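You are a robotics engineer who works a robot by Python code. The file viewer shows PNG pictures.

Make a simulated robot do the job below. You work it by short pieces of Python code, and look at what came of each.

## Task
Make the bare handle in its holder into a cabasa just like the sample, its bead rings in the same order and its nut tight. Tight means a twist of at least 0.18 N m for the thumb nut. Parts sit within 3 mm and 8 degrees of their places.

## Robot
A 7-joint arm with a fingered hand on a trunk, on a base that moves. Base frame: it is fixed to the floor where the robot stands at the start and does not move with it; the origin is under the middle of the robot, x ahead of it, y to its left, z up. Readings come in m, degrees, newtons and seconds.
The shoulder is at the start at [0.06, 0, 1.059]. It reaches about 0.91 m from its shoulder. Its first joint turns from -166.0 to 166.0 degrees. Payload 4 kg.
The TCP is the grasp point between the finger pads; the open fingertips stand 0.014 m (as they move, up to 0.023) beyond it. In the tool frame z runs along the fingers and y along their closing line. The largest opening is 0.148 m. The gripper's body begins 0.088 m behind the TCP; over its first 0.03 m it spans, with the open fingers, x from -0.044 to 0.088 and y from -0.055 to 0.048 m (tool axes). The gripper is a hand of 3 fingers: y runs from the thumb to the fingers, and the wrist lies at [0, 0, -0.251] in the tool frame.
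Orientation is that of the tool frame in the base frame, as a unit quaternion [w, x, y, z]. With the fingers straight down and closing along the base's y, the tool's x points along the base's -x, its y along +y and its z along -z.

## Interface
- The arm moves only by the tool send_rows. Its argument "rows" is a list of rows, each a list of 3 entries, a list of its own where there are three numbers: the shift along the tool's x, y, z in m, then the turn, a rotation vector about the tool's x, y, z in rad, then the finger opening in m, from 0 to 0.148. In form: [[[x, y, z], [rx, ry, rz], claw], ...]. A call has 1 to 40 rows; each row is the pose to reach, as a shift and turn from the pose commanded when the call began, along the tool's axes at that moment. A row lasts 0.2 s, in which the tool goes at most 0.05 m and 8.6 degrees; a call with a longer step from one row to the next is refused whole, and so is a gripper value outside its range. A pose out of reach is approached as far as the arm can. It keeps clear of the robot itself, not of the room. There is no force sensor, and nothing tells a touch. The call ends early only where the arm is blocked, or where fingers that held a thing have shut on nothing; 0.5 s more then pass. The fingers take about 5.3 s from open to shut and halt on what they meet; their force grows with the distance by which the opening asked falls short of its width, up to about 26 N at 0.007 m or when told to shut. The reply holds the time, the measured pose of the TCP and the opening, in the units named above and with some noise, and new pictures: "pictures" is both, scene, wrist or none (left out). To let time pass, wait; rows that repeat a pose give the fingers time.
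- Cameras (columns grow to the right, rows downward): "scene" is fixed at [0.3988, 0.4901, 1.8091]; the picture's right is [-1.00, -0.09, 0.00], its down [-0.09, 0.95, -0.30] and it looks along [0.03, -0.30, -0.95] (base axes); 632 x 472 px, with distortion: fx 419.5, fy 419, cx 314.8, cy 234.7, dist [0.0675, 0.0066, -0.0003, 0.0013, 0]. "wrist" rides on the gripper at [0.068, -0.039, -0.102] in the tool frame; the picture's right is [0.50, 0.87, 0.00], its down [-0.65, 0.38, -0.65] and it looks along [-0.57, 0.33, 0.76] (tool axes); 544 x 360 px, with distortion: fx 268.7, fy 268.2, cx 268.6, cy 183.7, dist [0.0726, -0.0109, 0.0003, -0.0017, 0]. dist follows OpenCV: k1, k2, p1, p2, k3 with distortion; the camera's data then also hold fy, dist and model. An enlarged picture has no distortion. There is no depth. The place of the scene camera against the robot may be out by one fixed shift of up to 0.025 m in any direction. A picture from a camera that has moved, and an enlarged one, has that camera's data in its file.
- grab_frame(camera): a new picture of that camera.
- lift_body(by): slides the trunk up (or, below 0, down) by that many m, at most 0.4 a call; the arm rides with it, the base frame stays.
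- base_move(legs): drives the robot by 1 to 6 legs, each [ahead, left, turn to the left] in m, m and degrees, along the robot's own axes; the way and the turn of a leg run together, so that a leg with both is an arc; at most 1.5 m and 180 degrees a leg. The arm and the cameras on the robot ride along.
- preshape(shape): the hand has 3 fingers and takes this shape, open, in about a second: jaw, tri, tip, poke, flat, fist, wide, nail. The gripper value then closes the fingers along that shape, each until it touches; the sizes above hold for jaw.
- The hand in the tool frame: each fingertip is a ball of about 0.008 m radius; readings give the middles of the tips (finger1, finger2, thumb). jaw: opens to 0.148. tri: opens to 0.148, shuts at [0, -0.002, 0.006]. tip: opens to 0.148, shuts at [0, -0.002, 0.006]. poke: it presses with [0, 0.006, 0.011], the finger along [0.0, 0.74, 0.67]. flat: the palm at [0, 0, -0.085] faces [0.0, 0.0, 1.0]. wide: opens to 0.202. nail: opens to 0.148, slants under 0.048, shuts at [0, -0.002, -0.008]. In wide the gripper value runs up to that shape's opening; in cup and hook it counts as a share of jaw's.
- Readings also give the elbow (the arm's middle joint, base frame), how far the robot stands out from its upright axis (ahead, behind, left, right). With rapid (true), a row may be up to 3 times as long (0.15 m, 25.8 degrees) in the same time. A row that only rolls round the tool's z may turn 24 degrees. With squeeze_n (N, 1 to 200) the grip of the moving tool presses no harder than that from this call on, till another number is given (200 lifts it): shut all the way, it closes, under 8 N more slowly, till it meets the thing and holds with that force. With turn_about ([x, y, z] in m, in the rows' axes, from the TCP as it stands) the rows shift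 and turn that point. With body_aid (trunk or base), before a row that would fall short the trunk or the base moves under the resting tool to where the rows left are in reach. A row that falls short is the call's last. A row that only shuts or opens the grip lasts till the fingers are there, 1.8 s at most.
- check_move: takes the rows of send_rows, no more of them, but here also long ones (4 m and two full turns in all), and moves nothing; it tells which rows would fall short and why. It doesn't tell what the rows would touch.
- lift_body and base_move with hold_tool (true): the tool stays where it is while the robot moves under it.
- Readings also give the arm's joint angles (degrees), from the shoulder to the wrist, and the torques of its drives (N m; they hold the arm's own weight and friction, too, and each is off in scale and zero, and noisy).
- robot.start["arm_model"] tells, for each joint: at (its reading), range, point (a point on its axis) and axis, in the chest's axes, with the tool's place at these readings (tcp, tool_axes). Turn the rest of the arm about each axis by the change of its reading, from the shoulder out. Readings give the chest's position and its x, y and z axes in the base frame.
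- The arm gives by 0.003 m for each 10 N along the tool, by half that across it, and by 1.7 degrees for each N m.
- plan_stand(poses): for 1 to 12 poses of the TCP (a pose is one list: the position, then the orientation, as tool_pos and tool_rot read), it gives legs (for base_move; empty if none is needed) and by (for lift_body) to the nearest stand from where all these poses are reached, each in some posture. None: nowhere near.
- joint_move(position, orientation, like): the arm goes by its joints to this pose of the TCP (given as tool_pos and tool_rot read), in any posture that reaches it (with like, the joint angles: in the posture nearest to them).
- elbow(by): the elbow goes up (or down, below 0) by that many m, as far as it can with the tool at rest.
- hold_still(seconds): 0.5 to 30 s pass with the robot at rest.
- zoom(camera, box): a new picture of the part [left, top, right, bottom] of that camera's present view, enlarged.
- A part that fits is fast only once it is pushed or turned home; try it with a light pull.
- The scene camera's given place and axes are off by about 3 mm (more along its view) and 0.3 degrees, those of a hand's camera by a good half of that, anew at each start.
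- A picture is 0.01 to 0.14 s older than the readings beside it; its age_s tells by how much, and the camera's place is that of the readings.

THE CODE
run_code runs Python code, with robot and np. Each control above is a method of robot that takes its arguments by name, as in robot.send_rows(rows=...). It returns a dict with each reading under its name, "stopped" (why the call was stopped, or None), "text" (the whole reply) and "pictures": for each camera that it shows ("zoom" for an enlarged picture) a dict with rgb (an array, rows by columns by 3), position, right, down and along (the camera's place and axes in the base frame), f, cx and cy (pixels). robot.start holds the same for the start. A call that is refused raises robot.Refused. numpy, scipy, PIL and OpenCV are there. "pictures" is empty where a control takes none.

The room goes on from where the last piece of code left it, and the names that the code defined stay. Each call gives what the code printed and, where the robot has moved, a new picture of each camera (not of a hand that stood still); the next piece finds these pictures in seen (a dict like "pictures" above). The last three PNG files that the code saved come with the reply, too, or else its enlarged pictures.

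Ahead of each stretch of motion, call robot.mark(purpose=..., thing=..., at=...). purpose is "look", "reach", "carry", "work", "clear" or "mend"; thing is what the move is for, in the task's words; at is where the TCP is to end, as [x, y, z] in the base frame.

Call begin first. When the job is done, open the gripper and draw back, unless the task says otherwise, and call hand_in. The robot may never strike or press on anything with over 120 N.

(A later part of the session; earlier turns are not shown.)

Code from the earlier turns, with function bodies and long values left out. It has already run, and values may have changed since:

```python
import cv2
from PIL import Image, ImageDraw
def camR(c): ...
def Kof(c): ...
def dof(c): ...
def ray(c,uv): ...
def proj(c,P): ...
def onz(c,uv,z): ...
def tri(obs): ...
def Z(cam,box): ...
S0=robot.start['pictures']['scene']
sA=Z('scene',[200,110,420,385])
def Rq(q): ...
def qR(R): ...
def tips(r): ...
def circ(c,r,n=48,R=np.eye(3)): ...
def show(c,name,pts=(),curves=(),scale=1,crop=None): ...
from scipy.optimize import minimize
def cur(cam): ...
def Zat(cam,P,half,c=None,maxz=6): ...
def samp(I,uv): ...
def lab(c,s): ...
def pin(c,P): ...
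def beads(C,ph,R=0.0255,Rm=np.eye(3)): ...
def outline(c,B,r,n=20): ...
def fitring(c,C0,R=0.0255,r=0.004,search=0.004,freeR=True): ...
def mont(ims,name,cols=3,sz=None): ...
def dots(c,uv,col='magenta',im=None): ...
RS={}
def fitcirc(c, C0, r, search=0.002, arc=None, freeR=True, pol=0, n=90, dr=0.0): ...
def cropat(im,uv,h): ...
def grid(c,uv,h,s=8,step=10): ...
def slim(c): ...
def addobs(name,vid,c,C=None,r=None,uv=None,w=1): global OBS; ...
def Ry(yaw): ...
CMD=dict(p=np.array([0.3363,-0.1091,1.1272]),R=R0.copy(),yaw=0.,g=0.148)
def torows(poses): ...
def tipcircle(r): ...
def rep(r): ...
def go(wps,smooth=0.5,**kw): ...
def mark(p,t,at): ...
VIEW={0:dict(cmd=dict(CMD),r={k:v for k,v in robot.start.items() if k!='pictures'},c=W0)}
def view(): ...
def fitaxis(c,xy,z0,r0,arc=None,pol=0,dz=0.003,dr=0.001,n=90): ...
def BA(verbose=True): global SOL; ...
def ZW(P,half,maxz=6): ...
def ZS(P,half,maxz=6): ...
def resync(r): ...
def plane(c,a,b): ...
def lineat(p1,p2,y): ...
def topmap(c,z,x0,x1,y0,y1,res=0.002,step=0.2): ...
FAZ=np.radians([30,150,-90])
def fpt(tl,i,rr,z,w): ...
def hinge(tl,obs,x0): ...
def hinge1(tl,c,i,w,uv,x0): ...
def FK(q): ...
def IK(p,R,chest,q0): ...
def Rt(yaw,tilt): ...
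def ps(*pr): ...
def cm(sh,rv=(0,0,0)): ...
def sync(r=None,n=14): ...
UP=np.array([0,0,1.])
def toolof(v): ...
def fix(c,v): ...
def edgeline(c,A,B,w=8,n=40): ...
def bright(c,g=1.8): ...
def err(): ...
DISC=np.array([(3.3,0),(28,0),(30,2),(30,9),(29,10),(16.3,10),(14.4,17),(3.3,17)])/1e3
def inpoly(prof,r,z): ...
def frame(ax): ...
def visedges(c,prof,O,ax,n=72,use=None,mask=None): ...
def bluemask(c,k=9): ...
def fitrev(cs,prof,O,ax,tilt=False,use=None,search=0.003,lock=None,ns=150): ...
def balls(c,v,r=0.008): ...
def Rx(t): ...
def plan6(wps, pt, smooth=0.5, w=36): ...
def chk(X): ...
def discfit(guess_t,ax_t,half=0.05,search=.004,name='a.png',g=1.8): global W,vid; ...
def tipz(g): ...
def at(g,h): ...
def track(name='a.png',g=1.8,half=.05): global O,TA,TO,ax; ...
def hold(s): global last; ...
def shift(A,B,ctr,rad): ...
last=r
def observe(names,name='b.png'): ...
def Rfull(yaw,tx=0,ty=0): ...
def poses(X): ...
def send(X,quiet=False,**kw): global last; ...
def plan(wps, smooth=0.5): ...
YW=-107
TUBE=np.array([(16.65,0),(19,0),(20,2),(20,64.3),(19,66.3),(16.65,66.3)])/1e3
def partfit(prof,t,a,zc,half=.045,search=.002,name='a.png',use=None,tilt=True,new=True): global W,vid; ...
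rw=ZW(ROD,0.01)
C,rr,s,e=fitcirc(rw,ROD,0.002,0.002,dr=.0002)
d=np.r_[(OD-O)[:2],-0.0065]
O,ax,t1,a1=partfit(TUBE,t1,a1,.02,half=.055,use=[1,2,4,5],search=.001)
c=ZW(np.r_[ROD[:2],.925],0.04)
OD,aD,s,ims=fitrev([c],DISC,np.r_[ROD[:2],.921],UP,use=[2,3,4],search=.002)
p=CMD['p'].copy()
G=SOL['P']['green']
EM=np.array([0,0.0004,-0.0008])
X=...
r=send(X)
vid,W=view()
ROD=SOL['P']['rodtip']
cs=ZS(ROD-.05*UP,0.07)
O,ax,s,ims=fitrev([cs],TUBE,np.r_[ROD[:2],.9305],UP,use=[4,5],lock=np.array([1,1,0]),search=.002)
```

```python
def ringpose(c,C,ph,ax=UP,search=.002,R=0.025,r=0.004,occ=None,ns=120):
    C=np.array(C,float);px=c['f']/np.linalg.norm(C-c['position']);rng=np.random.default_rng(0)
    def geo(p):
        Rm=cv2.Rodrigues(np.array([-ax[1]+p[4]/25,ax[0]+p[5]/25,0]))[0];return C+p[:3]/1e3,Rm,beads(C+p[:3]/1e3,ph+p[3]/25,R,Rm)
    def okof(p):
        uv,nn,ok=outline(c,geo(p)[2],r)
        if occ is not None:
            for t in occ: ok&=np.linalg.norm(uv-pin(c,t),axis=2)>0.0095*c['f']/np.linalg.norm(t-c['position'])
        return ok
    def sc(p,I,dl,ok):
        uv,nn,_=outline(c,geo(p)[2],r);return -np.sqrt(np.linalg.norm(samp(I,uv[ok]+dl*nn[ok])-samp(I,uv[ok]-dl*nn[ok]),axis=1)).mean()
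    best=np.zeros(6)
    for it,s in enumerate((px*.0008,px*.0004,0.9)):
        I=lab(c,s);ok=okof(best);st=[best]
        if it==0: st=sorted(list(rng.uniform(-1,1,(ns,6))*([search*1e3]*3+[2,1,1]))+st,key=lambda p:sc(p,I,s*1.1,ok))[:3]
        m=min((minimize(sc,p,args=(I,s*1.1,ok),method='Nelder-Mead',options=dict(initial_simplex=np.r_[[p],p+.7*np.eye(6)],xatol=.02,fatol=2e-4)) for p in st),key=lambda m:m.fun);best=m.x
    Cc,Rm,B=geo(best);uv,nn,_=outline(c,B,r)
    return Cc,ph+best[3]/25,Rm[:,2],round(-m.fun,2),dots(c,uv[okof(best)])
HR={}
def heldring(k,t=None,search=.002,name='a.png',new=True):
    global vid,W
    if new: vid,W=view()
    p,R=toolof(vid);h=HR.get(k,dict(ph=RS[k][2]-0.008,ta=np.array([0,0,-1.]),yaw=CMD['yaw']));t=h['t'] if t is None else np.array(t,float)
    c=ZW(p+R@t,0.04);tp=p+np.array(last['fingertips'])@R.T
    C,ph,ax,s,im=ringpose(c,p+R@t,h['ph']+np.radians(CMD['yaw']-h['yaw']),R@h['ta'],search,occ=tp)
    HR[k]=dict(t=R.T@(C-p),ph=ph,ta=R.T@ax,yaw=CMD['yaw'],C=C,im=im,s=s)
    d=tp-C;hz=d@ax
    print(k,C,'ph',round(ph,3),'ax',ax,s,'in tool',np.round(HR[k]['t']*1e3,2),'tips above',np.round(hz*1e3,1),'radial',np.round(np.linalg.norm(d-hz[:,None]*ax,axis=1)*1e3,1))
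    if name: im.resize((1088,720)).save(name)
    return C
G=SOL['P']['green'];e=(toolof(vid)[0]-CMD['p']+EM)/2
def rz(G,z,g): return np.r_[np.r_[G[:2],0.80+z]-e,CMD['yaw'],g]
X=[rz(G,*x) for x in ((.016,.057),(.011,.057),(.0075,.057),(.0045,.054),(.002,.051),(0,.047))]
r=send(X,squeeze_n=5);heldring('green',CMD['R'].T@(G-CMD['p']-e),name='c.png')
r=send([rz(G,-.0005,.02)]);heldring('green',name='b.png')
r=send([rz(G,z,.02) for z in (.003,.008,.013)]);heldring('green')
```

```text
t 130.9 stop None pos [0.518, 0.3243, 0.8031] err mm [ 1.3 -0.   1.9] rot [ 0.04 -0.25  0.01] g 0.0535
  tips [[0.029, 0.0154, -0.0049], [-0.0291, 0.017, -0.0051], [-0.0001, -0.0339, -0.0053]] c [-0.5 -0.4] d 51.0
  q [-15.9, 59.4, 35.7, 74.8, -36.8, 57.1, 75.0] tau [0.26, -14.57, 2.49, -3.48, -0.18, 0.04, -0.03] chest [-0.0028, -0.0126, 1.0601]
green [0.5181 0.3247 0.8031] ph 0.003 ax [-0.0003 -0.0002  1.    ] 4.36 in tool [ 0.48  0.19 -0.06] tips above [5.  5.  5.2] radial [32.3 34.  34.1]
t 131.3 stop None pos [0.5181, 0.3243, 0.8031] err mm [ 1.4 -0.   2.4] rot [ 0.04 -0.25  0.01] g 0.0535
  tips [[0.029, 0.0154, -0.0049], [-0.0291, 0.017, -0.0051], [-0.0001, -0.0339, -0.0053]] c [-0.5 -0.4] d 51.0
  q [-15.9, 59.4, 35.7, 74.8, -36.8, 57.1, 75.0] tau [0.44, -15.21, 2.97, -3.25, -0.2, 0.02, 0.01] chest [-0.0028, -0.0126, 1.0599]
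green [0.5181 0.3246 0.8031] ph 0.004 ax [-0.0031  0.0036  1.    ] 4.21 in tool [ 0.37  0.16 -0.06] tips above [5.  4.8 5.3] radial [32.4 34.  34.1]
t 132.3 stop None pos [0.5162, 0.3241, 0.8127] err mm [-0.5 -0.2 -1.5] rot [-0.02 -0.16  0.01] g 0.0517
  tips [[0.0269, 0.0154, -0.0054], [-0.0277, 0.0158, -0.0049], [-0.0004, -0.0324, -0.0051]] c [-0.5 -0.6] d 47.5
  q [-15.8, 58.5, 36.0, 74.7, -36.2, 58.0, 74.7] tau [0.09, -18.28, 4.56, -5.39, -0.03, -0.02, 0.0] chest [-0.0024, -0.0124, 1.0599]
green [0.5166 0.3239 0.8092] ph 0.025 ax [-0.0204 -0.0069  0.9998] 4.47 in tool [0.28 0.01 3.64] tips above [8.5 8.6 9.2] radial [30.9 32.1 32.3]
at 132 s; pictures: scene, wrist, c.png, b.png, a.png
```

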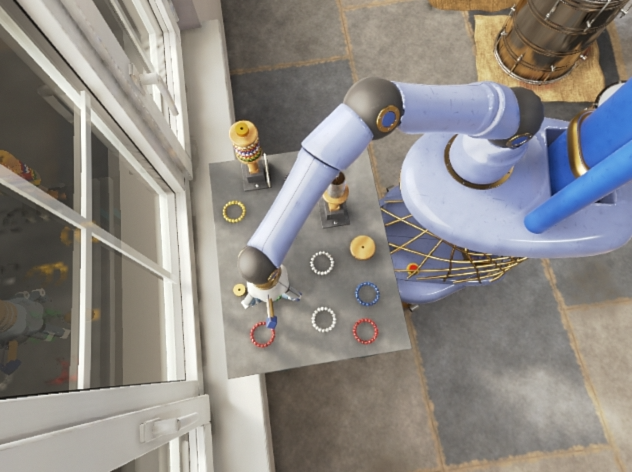

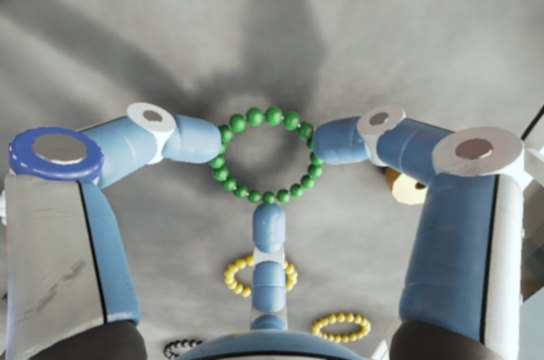

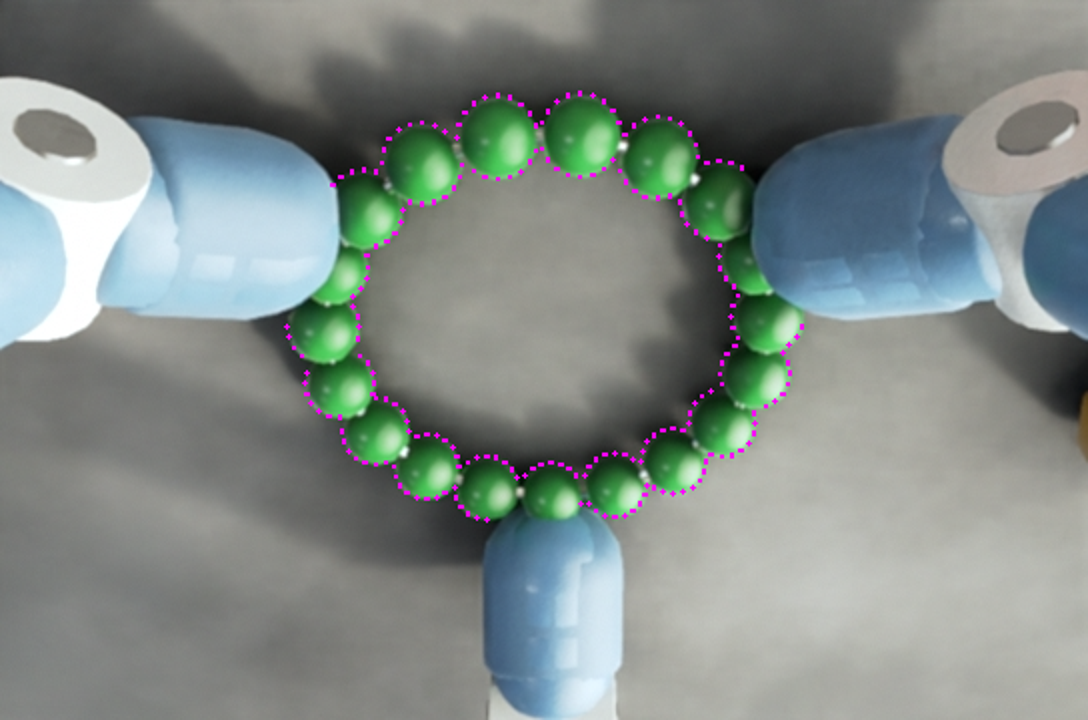

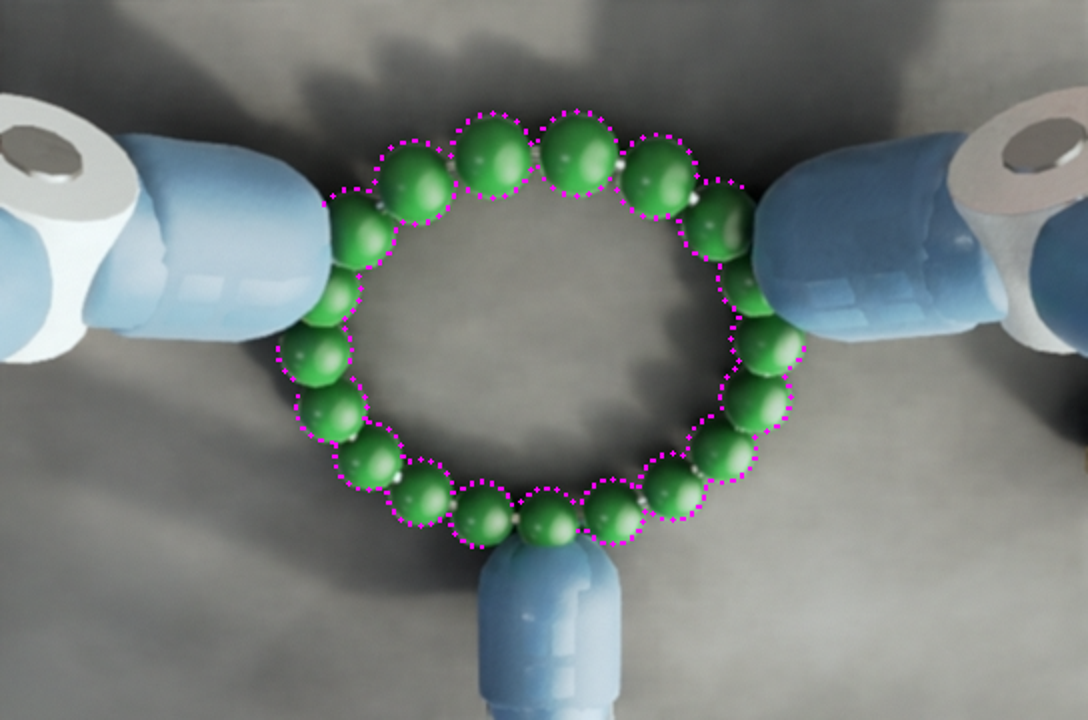

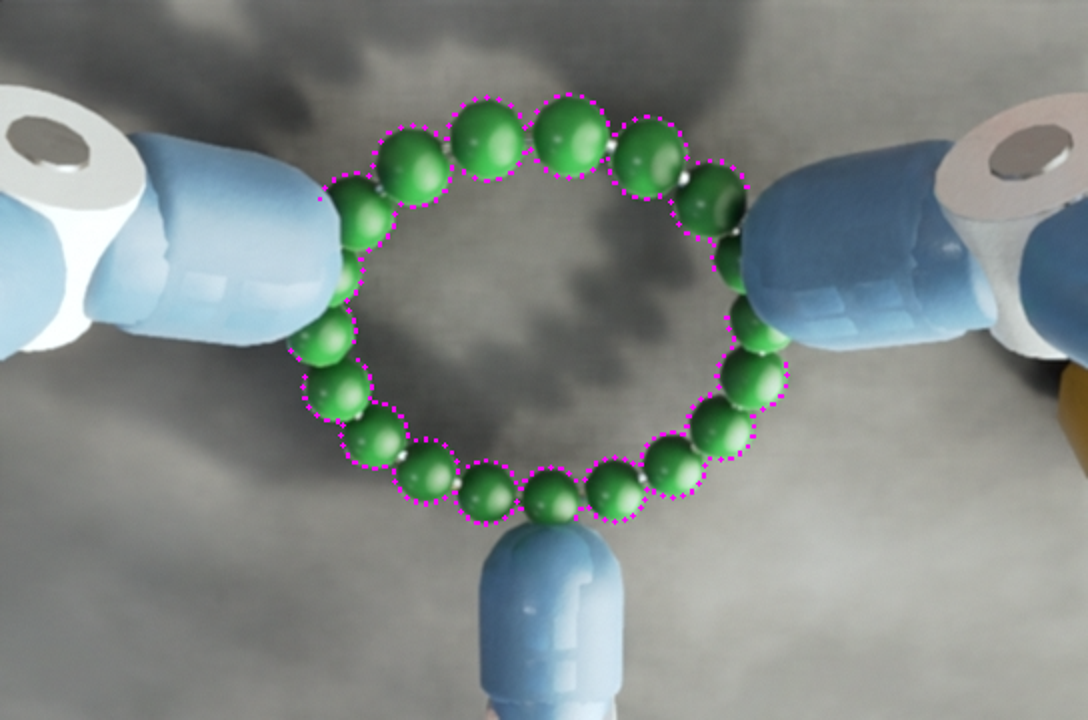

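```python
r=send([rz(G,z,.02) for z in (.009,.0065,.005,.004,.003)]);heldring('green',[0.0003,0,.001],name='b.png')
r=send([rz(G,z,.02) for z in (.0035,.004,.005,.007,.010,.014)]);heldring('green')
```

```text
t 133.6 stop None pos [0.516, 0.3242, 0.8062] err mm [-0.7 -0.1  2. ] rot [-0.02 -0.16  0.01] g 0.0512
  tips [[0.0269, 0.0156, -0.006], [-0.0271, 0.0152, -0.0061], [0.0007, -0.0324, -0.0055]] c [ 0.  -0.9] d 47.1
  q [-15.4, 59.5, 36.9, 74.5, -37.6, 58.0, 75.5] tau [-0.03, -16.11, 3.59, -3.9, -0.07, -0.16, 0.02] chest [-0.0016, -0.0142, 1.0591]
green [0.5167 0.3246 0.8038] ph 0.037 ax [0.0004 0.0008 1.    ] 4.29 in tool [0.28 0.17 2.47] tips above [8.6 8.5 7.9] radial [30.7 31.2 32.6]
t 135.3 stop None pos [0.5169, 0.3239, 0.8145] err mm [ 0.2 -0.4 -0.7] rot [-0.02 -0.16  0.01] g 0.0514
  tips [[0.0287, 0.0145, -0.006], [-0.0261, 0.016, -0.0061], [0.0007, -0.0324, -0.0055]] c [ 0.9 -0.7] d 47.4
  q [-15.2, 58.4, 37.1, 74.9, -37.0, 58.6, 75.2] tau [0.03, -18.23, 4.42, -5.13, -0.06, 0.04, -0.02] chest [-0.0013, -0.014, 1.059]
green [0.5176 0.324  0.8115] ph 0.069 ax [-0.0027 -0.0066  1.    ] 4.46 in tool [0.43 0.58 3.2 ] tips above [9.1 9.4 8.7] radial [31.6 30.6 33. ]
at 135 s; pictures: scene, wrist, b.png, a.png
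```

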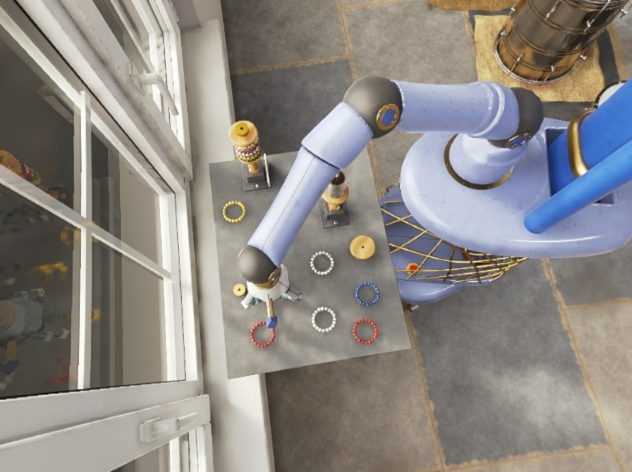

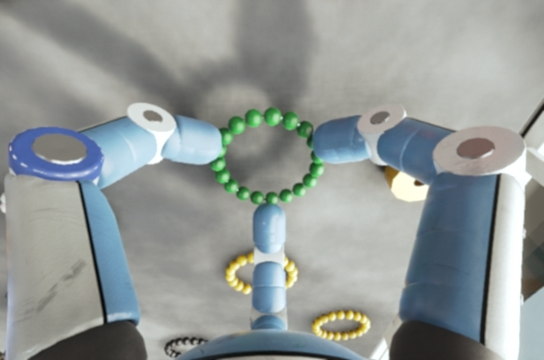

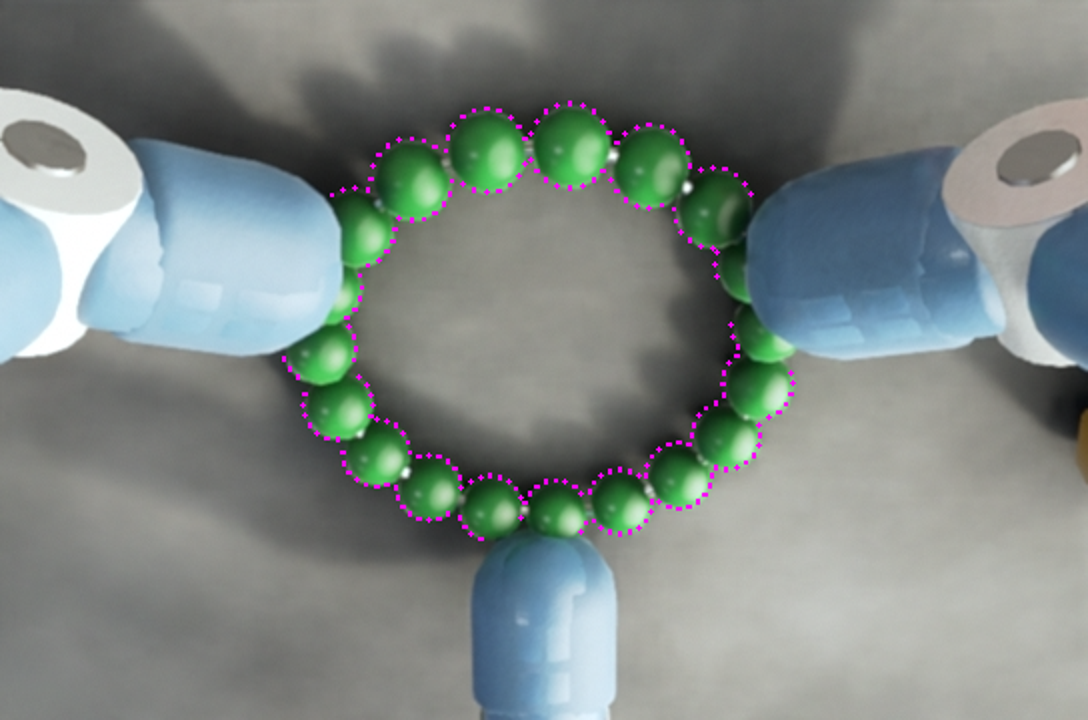

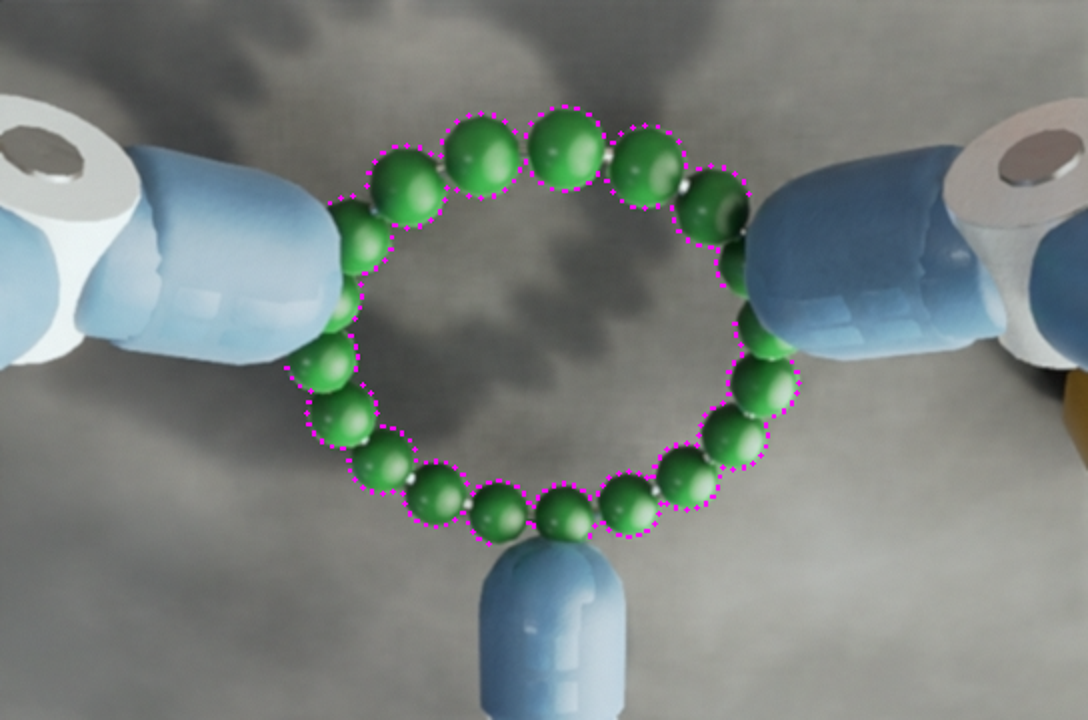

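```python
rep(hold(2));heldring('green',name='b.png')
rep(hold(3));heldring('green')
```

```text
t 137.3 stop None pos [0.5169, 0.3237, 0.8143] err mm [ 0.2 -0.6 -0.9] rot [-0.02 -0.16  0.01] g 0.0514
  tips [[0.0287, 0.0145, -0.006], [-0.0261, 0.016, -0.0061], [0.0004, -0.0318, -0.0051]] c [ 0.9 -0.3] d 47.0
  q [-15.2, 58.5, 37.1, 74.8, -37.1, 58.6, 75.2] tau [-0.06, -18.71, 4.58, -4.84, -0.04, -0.03, 0.04] chest [-0.0013, -0.014, 1.059]
green [0.5175 0.3237 0.8108] ph 0.063 ax [-0.0119 -0.0002  0.9999] 4.62 in tool [0.31 0.49 3.59] tips above [9.4 9.6 9. ] radial [31.7 30.7 32.2]
t 140.3 stop None pos [0.5169, 0.3237, 0.8143] err mm [ 0.2 -0.6 -0.9] rot [-0.02 -0.16  0.01] g 0.0516
  tips [[0.0271, 0.015, -0.0056], [-0.0267, 0.0165, -0.0048], [0.0004, -0.0318, -0.0051]] c [-0.3 -0.4] d 46.8
  q [-15.2, 58.5, 37.1, 74.8, -37.1, 58.6, 75.2] tau [0.1, -18.58, 4.6, -4.93, -0.05, -0.02, 0.01] chest [-0.0013, -0.014, 1.059]
green [0.5176 0.3235 0.8107] ph 0.061 ax [-0.01   -0.0011  0.9999] 4.54 in tool [0.15 0.61 3.72] tips above [9.1 8.5 9.1] radial [30.6 31.2 32.3]
at 140 s; pictures: scene, wrist, b.png, a.png
```

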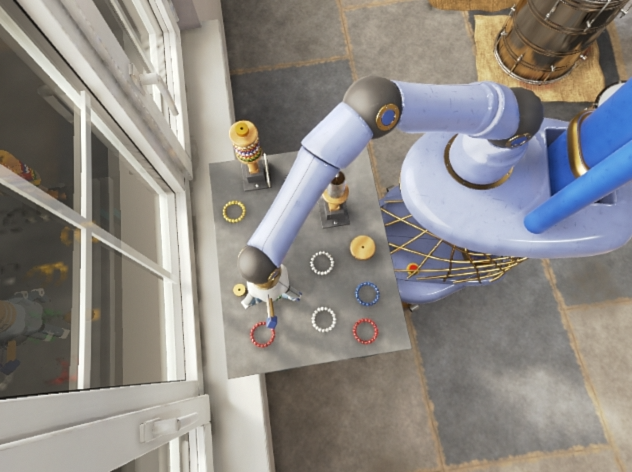

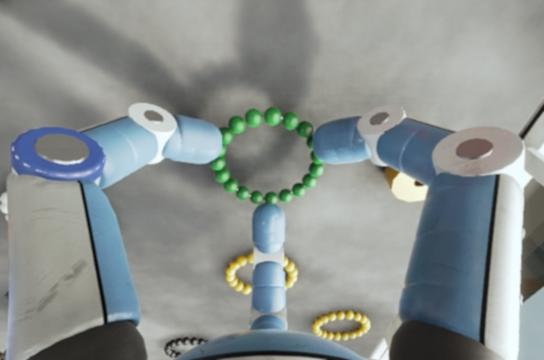

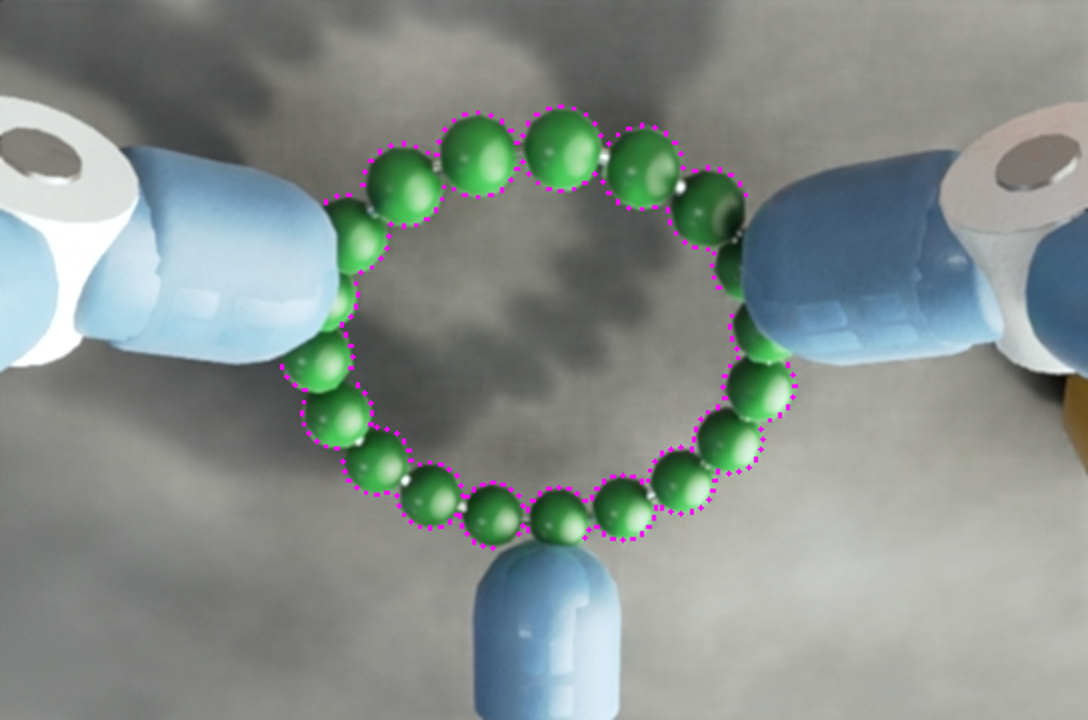

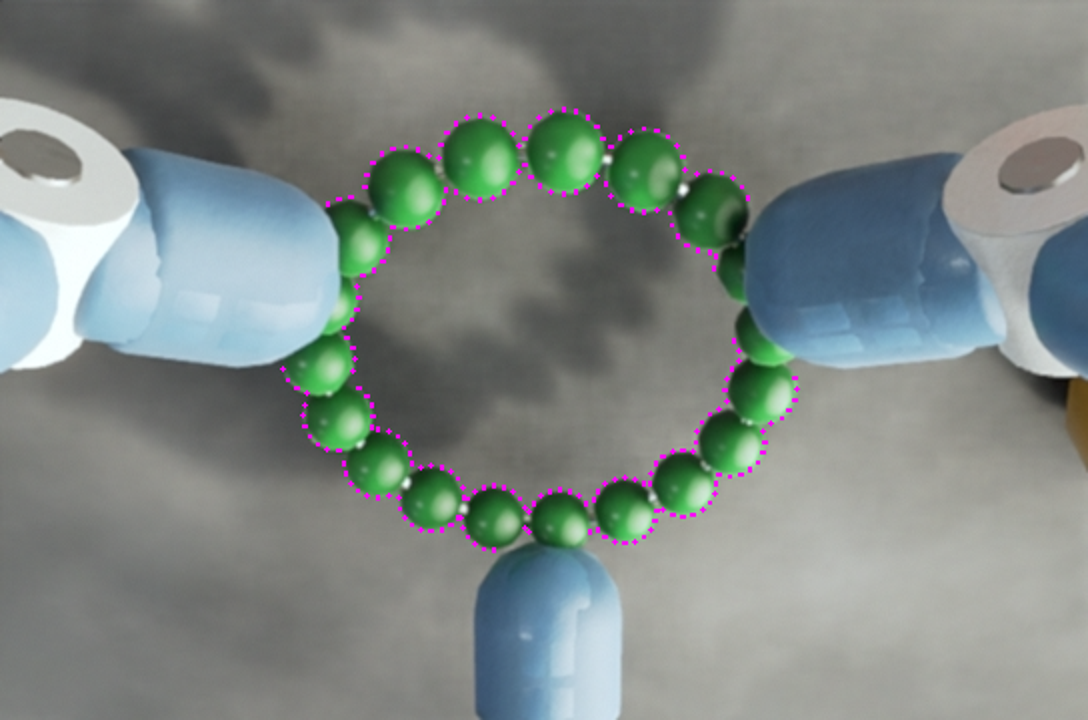

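```python
SAMP=tri([(fix(sA,'S'),(200,31)),(fix(VIEW[29]['c'],29),(131,270))])[0];print('sample top',SAMP)
def handpts(g,held=0.008):
    rt=max(g,0.047)/2+0.008;o=[]
    for a in FAZ:
        u=np.array([np.cos(a),np.sin(a),0])
        ch=[(rt,tipz(g),.010),(rt+.02,tipz(g)-.012,.012),(.072,-.05,.014),(.043,-.09,.013)]
        for A,B in zip(ch,ch[1:]):
            for s in (0,.5,1):
                rr,z,q=np.array(A)*(1-s)+np.array(B)*s;o.append(np.r_[rr*u+[0,0,z],q])
    for a in np.arange(12)*np.pi/6:
        u=np.array([np.cos(a),np.sin(a),0]);o+=[np.r_[.036*u+[0,0,-.098],.013],np.r_[.036*u+[0,0,-.12],.013],np.r_[.025*u+[0,0,held-.004],.005]]
    o+=[[.075,-.043,-.11,.022],[0,0,-.16,.04],[0,0,-.205,.04],[0,0,-.251,.045]]
    return np.array(o)
def clearance(X,obst,held=0.008):
    out={}
    for nm,(xy,rr,zt) in obst.items():
        m=9
        for p,R,g in poses(X):
            H=handpts(g,held);P=p+H[:,:3]@R.T
            m=min(m,(np.hypot(np.maximum(np.linalg.norm(P[:,:2]-xy,axis=1)-rr,0),np.maximum(P[:,2]-zt,0))-H[:,3]).min())
        out[nm]=round(m*1e3,1)
    return out
def OB(): return dict(rod=(ROD[:2],.003,1.019),head=(ROD[:2],.03,.997),sample=(SAMP[:2],.031,1.025))
def carrypath(tgt,zend,ztop=1.043,v=0.15,yaw=None):
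    p=CMD['p'].copy();d=tgt[:2]-p[:2];L=np.linalg.norm(d);u=d/L;yaw=YW if yaw is None else yaw
    return plan([(p+0.04*UP,None,None,v*.7),(np.r_[tgt[:2]-u*min(L,0.125),0.985],yaw,None,v),(np.r_[tgt[:2]-u*min(L,0.085),ztop],yaw,None,v),(np.r_[tgt[:2],ztop-.003],yaw,None,v*.8),(np.r_[tgt[:2],zend],yaw,None,0.06)],0.5)
AX=np.array([0.3885,0.1136,0])
mark('carry','green bead ring',[AX[0],AX[1],0.94])
X=carrypath(AX-EM-CMD['R']@HR['green']['t'],1.010);print(chk(X),clearance(X,OB()),len(X))
r=send(X);heldring('green')
```

```text
sample top [0.5907 0.0332 1.0257]
['every row is in reach'] {'rod': np.float64(13.5), 'head': np.float64(4.0), 'sample': np.float64(124.2)} 19
t 144.3 stop None pos [0.3872, 0.1142, 1.0095] err mm [-0.7  1.  -0.5] rot [ 0.07 -0.09  0.01] g 0.0516
  tips [[0.0275, 0.016, -0.006], [-0.0282, 0.0159, -0.0049], [0.0004, -0.0318, -0.0051]] c [-0.3  0.2] d 48.0
  q [29.1, 5.0, 52.4, 117.3, -4.5, 59.6, 42.5] tau [0.09, -6.34, 1.16, -5.92, 0.02, -0.04, -0.02] chest [-0.0009, -0.0135, 1.0574]
green [0.3878 0.1137 1.0056] ph 0.055 ax [-0.0078 -0.0104  0.9999] 4.78 in tool [-0.06  0.66  3.81] tips above [9.5 8.9 9. ] radial [31.6 31.9 32.4]
at 144 s; pictures: scene, wrist, a.png
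```

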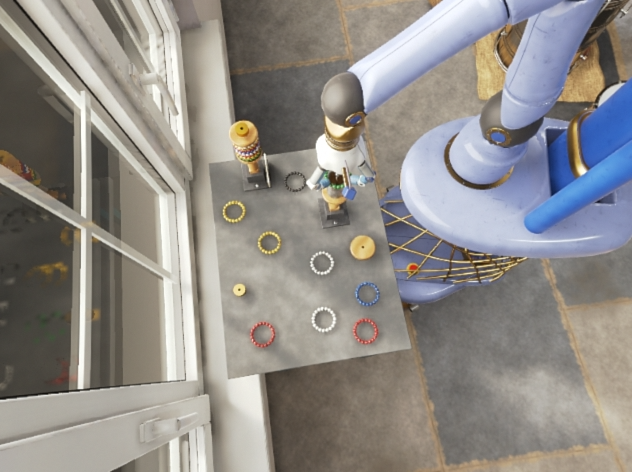

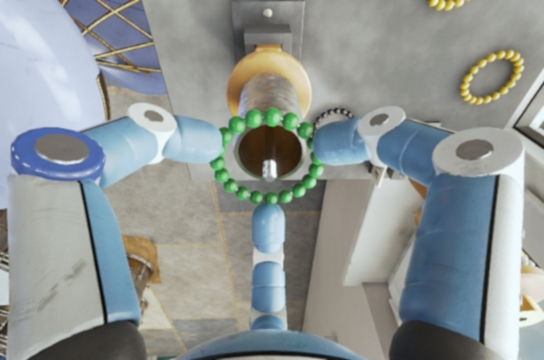

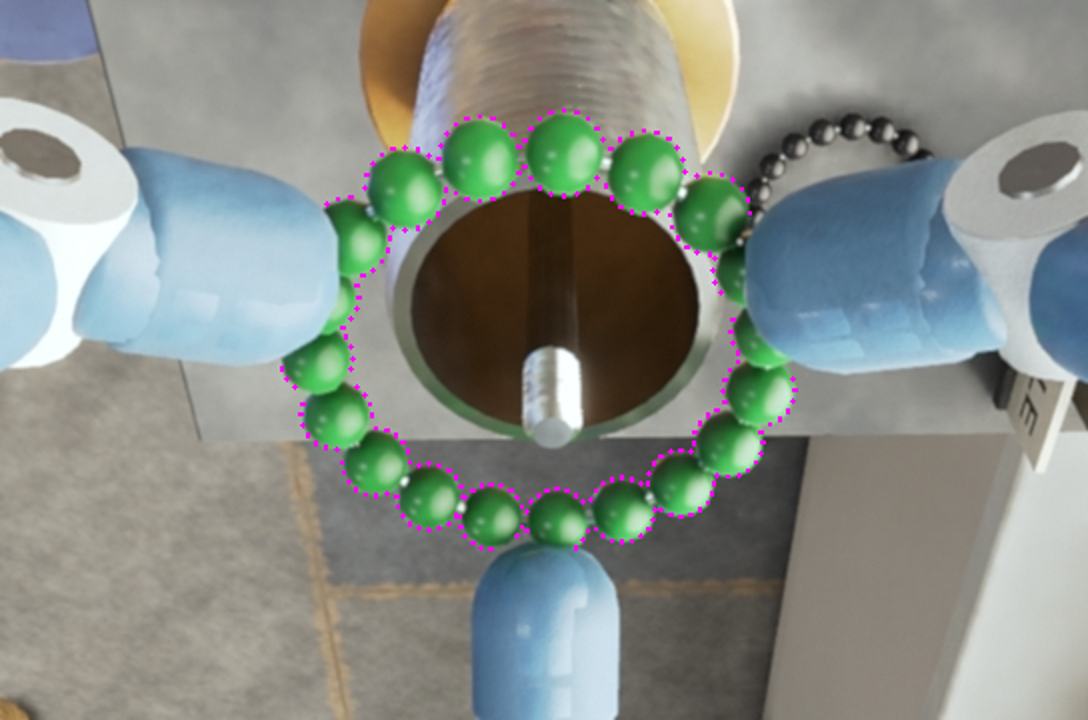

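```python
def tubetop():
    P=np.r_[AX[:2],0.9968];c=ZW(P,0.03);C,rr,s,e=fitcirc(c,P,0.01665,0.003,pol=-1,arc=(180,140));print('tube top',C,round(rr,5),round(s,2));return C
T=tubetop();d=T-HR['green']['C'];print(d*1e3)
rw=ZW(ROD,0.01);C,rr,s,e=fitcirc(rw,ROD,0.002,0.002,dr=.0002);print('rod',C,rr,s);VIEW[vid].update(sc=1.5,sr=.3);addobs('rodtip',vid,rw,C)
p=CMD['p']+np.r_[0.6*d[:2],0]
r=go([(np.r_[p[:2],0.996],YW,None,0.025),(np.r_[p[:2],0.9405],YW,None,0.06)],smooth=0.3)
heldring('green')
```

```text
tube top [0.3893 0.1137 0.9968] 0.01682 5.08
[ 1.5599  0.0296 -8.7536]
rod [0.3886 0.1146 1.0191] 0.0019976727827481274 3.9494845867156982
t 146.4 stop None pos [0.3889, 0.1137, 0.9409] err mm [0.1 0.4 0.4] rot [ 0.07 -0.09  0.01] g 0.0516
  tips [[0.0275, 0.016, -0.006], [-0.0282, 0.0159, -0.0049], [0.0004, -0.0318, -0.0051]] c [-0.3  0.2] d 48.0
  q [25.7, 14.6, 51.9, 123.5, -15.3, 48.4, 52.5] tau [0.65, -8.14, 1.72, -4.88, -0.02, -0.12, -0.02] chest [-0.001, -0.0133, 1.0571]
green [0.3894 0.1138 0.9364] ph 0.066 ax [-0.007  -0.0315  0.9995] 3.31 in tool [0.21 0.43 4.14] tips above [9.4 9.9 9.1] radial [31.7 32.1 32.3]
at 146 s; pictures: scene, wrist, a.png
```

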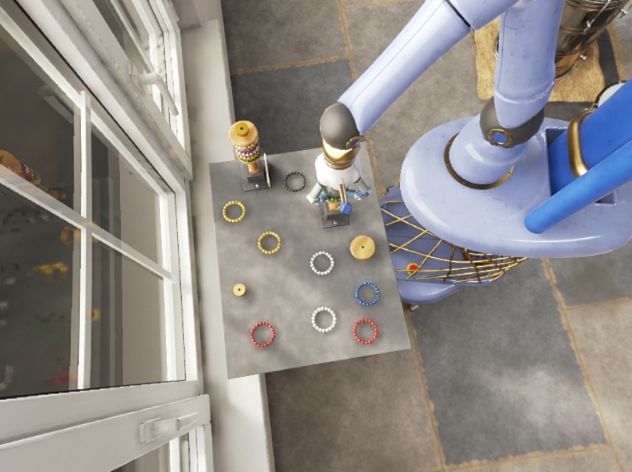

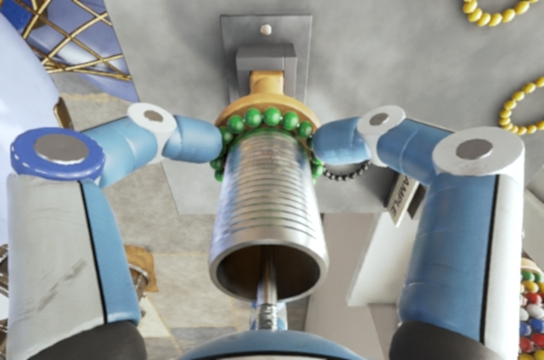

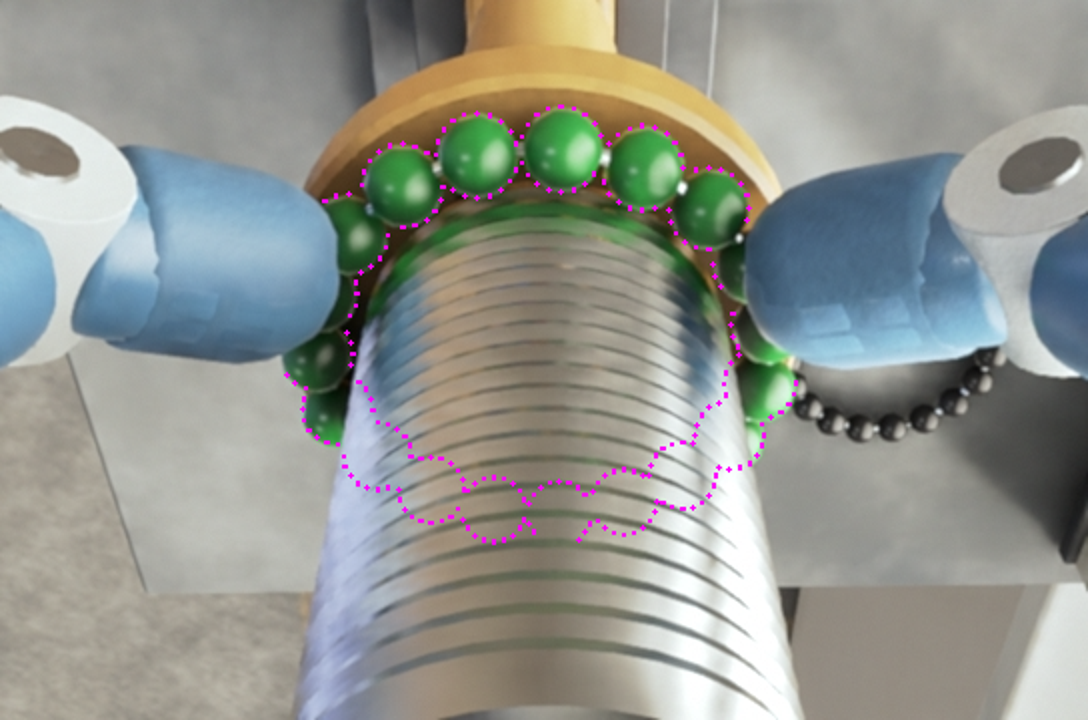

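```python
cs=ZS(np.r_[SAMP[:2],0.97],0.05,maxz=7)
Ol,_,s,i1=fitrev([cs],DISC,np.r_[SAMP[:2],.9205],UP,use=[2,3],search=.002,lock=np.array([1,1,0]));print(Ol,s)
Ou,_,s,i2=fitrev([cs],DISC,np.r_[SAMP[:2],1.0068],-UP,use=[1,2,3],search=.003,lock=np.array([1,1,0]));print(Ou,s)
def stackfit(c,xy,zs,name='a.png',half=50):
    I=lab(c,1.0);az=np.arctan2(c['position'][1]-xy[1],c['position'][0]-xy[0]);hsv=cv2.cvtColor(cv2.GaussianBlur(c['rgb'],(0,0),.7),cv2.COLOR_RGB2HSV).astype(float)
    h,s_,v=hsv[...,0]*2,hsv[...,1]/255,hsv[...,2]/255
    M=dict(g=(h>80)&(h<170)&(s_>.3),y=(h>40)&(h<62)&(s_>.55),r=((h<14)|(h>340))&(s_>.45),w=(s_<.22)&(v>.5),b=(h>195)&(h<250)&(s_>.35))
    out=[];im=Image.fromarray(c['rgb'])
    for i,(k,z0) in enumerate(zs):
        m=cv2.GaussianBlur(M[k].astype(np.float32),(0,0),.8)[...,None]
        def geo(z,ph):
            B=beads(np.r_[xy[:2],z],ph,.025);a=ph+np.arange(19)*2*np.pi/19;sel=np.cos(a-az)>np.cos(np.radians(half))
            uv,nn,ok=outline(c,B,.004);dn=pin(c,B[0]-.001*UP)-pin(c,B[0]);dn/=np.linalg.norm(dn);ok=ok&sel[:,None]&(nn@dn>0.1);return uv[ok],nn[ok]
        def sc(q):
            uv,nn=geo(*q);return (samp(m,uv-1.5*nn)-samp(m,uv+1.5*nn)).mean()
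        b=max(((z,ph) for z in z0+np.arange(-.005,.0051,.00025) for ph in np.arange(0,.33,.015)),key=sc);out.append((k,round(b[0],4),round(b[1],3),round(float(sc(b)),2)));im=dots(c,geo(*b)[0],'cyan',im)
    cropat(im,pin(c,np.r_[xy[:2],.97]),200).resize((1000,1000)).save(name);return out
for o in stackfit(cs,Ou,list(zip('gyrwbryw',0.9345+0.0077*np.arange(8)))): print(o)
```

```text
[0.5925 0.0339 0.9205] 2.7
[0.5942 0.0298 1.0068] 4.18
('g', np.float64(0.934), np.float64(0.315), 0.81)
('y', np.float64(0.9412), np.float64(0.135), 0.55)
('r', np.float64(0.9506), np.float64(0.3), 0.81)
('w', np.float64(0.9578), np.float64(0.12), 0.8)
('b', np.float64(0.9668), np.float64(0.285), 0.76)
('r', np.float64(0.9742), np.float64(0.105), 0.74)
('y', np.float64(0.9827), np.float64(0.255), 0.6)
('w', np.float64(0.9906), np.float64(0.09), 0.71)
at 146 s; pictures: a.png
```

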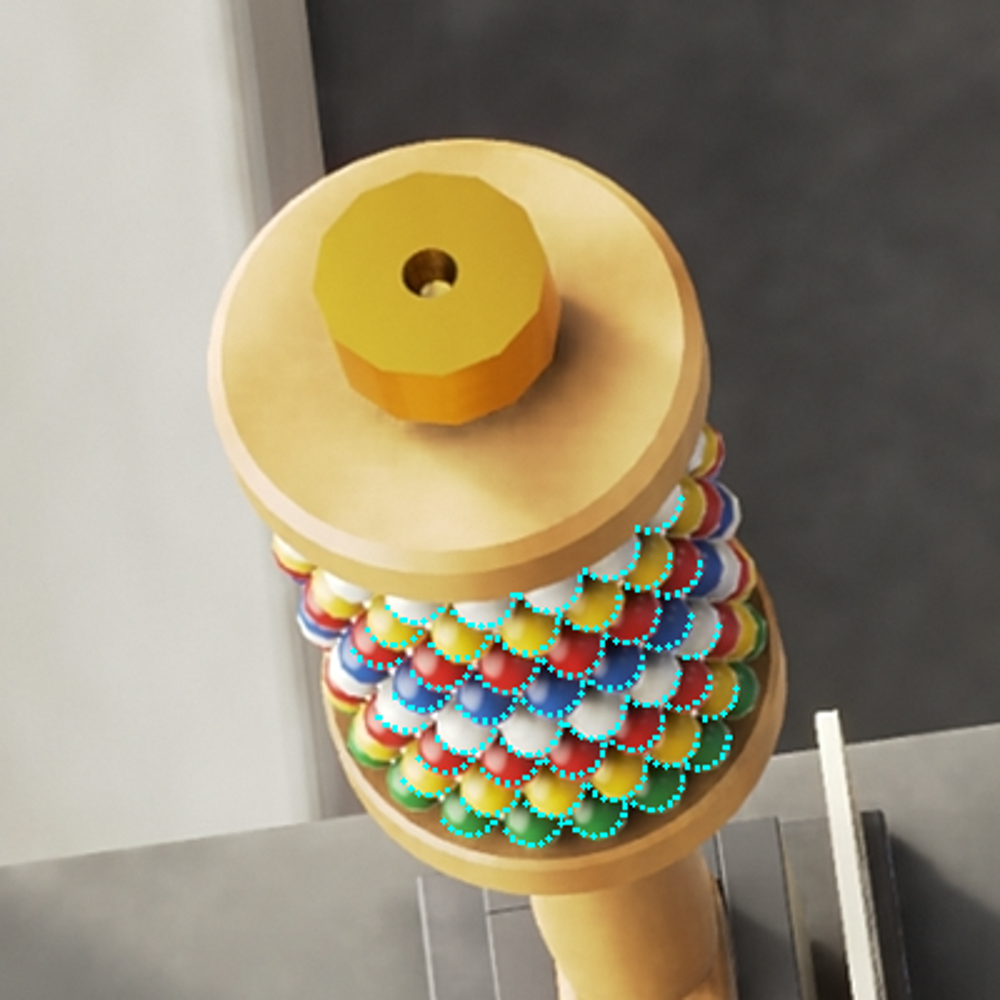

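```python
im=None
for O_,a_ in ((np.r_[Ou[:2],.9205],UP),(Ou,-UP)):
    L,_=visedges(cs,DISC,O_,a_,use=[1,2,3,4]);im=dots(cs,pin(cs,O_+L@frame(a_).T)[::2],im=im)
im=dots(cs,pin(cs,circ(np.r_[Ou[:2],1.0228],.0031,12)),im=im);im=dots(cs,pin(cs,circ(np.r_[Ou[:2],1.0228],.015,24)),im=im)
cropat(im,pin(cs,np.r_[Ou[:2],.97]),200).resize((1000,1000)).save('a.png');SAMP=np.r_[Ou[:2],1.0228]
```

```text
at 146 s; pictures: a.png
```

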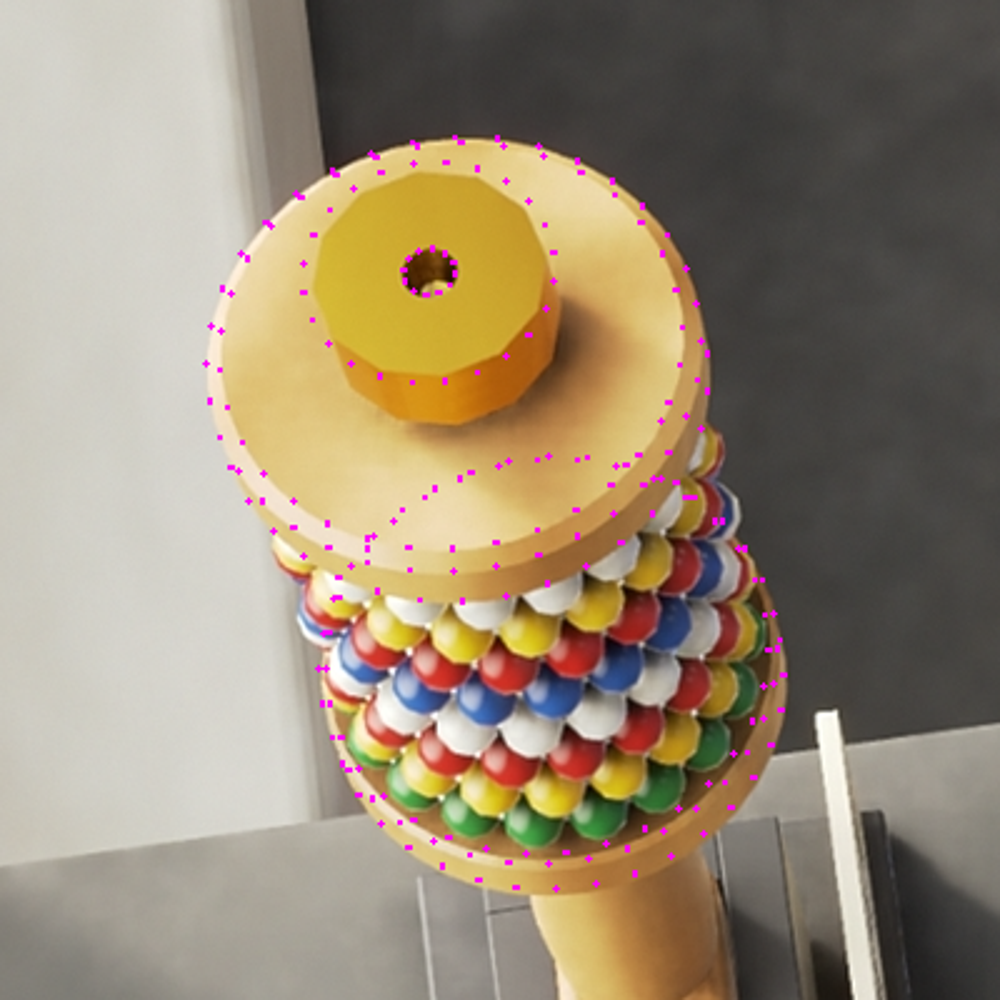

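```python
NAME=dict(green='green',yel1='yellow',yel2='yellow',red1='red',red2='red',white1='white',white2='white',blue='blue')
def reachpath(G,zh,g,yaw,ztop=1.04):
    p=CMD['p'].copy();d=G[:2]-p[:2];L=np.linalg.norm(d);u=d/L
    return plan([(np.r_[p[:2],ztop],None,g,0.13),(np.r_[p[:2]+u*min(L,0.10),ztop],yaw,g,0.18),(np.r_[p[:2]+u*min(L,0.14),0.985],yaw,g,0.2),(np.r_[G[:2],zh+0.05]-EM,yaw,g,0.2),(np.r_[G[:2],zh]-EM,yaw,g,0.12)],0.5)
def release(thing,g=0.059):
    mark('clear',thing,[AX[0],AX[1],1.04]);send([np.r_[CMD['p'],CMD['yaw'],g]],quiet=True)
def pickring(k):
    global vid,W,e
    G=SOL['P'][k];mark('reach',NAME[k]+' bead ring',[G[0],G[1],0.803])
    X=reachpath(G,0.820,0.058,YW);cl=clearance(X[3:],dict(OB(),head=(ROD[:2],.026,.997)),held=-.02);ck=chk(X);print(ck,cl)
    assert ck==['every row is in reach'] and cl['sample']>15
    r=send(X,quiet=True);print('elbow',r['elbow'],'err',np.round(err()*1e3,1))
    vid,W=view();c=ZW(G,0.04);C,ph,R,s=fitring(c,G,R=0.025,search=0.003);print(k,'seen',np.round((C-G)*1e3,1),round(ph,3),round(R,5),round(s,2))
    assert np.linalg.norm(C-G)<0.004
    e=(toolof(vid)[0]-CMD['p']+EM)/2;HR[k]=dict(ph=ph,ta=np.array([0,0,-1.]),yaw=CMD['yaw'],G=C)
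    send([rz(C,*x) for x in ((.015,.058),(.011,.058),(.008,.058),(.005,.054),(.0025,.051),(.001,.047),(.001,.02),(.001,.02))],squeeze_n=5)
    mark('carry',NAME[k]+' bead ring',[AX[0],AX[1],0.9405+0.008*len(STACK)])
    send([rz(C,z,.02) for z in (.003,.005,.009,.015)]);heldring(k,[0,0,.0032],search=.003)
STACK=[('green',HR['green']['ph'])]
release('green bead ring');pickring('yel2')
cs=ZS(np.r_[AX[:2],.96],0.05,maxz=7);Image.fromarray(cs['rgb']).save('b.png')
```

```text
['every row is in reach'] {'rod': np.float64(20.6), 'head': np.float64(9.0), 'sample': np.float64(68.1)}
elbow [0.3385, 0.0122, 1.2437] err [-1.9 -0.8  0.5]
yel2 seen [-0.5 -0.1  0. ] 0.088 0.02497 6.17
t 153.5 stop None pos [0.5388, 0.21, 0.8057] err mm [-0.4  0.7  4.5] rot [0.   0.   0.01] g 0.0538
  tips [[0.0287, 0.0166, -0.0041], [-0.0286, 0.0173, -0.0046], [0.0001, -0.0349, -0.0041]] c [-0.2 -1.1] d 51.7
  q [-1.2, 54.0, 36.4, 86.6, -37.3, 52.0, 66.8] tau [0.37, -14.73, 2.78, -3.39, -0.34, -0.45, 0.06] chest [-0.0021, -0.013, 1.0567]
t 154.6 stop None pos [0.5397, 0.2082, 0.8152] err mm [ 0.5 -1.1 -0. ] rot [-0.02 -0.16  0.01] g 0.0519
  tips [[0.0275, 0.0152, -0.0059], [-0.0274, 0.0152, -0.0061], [-0.0004, -0.0343, -0.0045]] c [ 0.  -1.9] d 48.7
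  q [-0.9, 52.8, 36.7, 86.9, -36.7, 52.7, 66.4] tau [-0.34, -17.44, 4.83, -4.89, 0.02, 0.03, 0.04] chest [-0.0017, -0.0128, 1.0567]
yel2 [0.539  0.2092 0.8111] ph 0.13 ax [-0.0395  0.002   0.9992] 5.63 in tool [ 0.42 -0.78  4.05] tips above [9.1 9.8 9.8] radial [31.7 32.2 33.2]
at 155 s; pictures: scene, wrist, a.png, b.png
```

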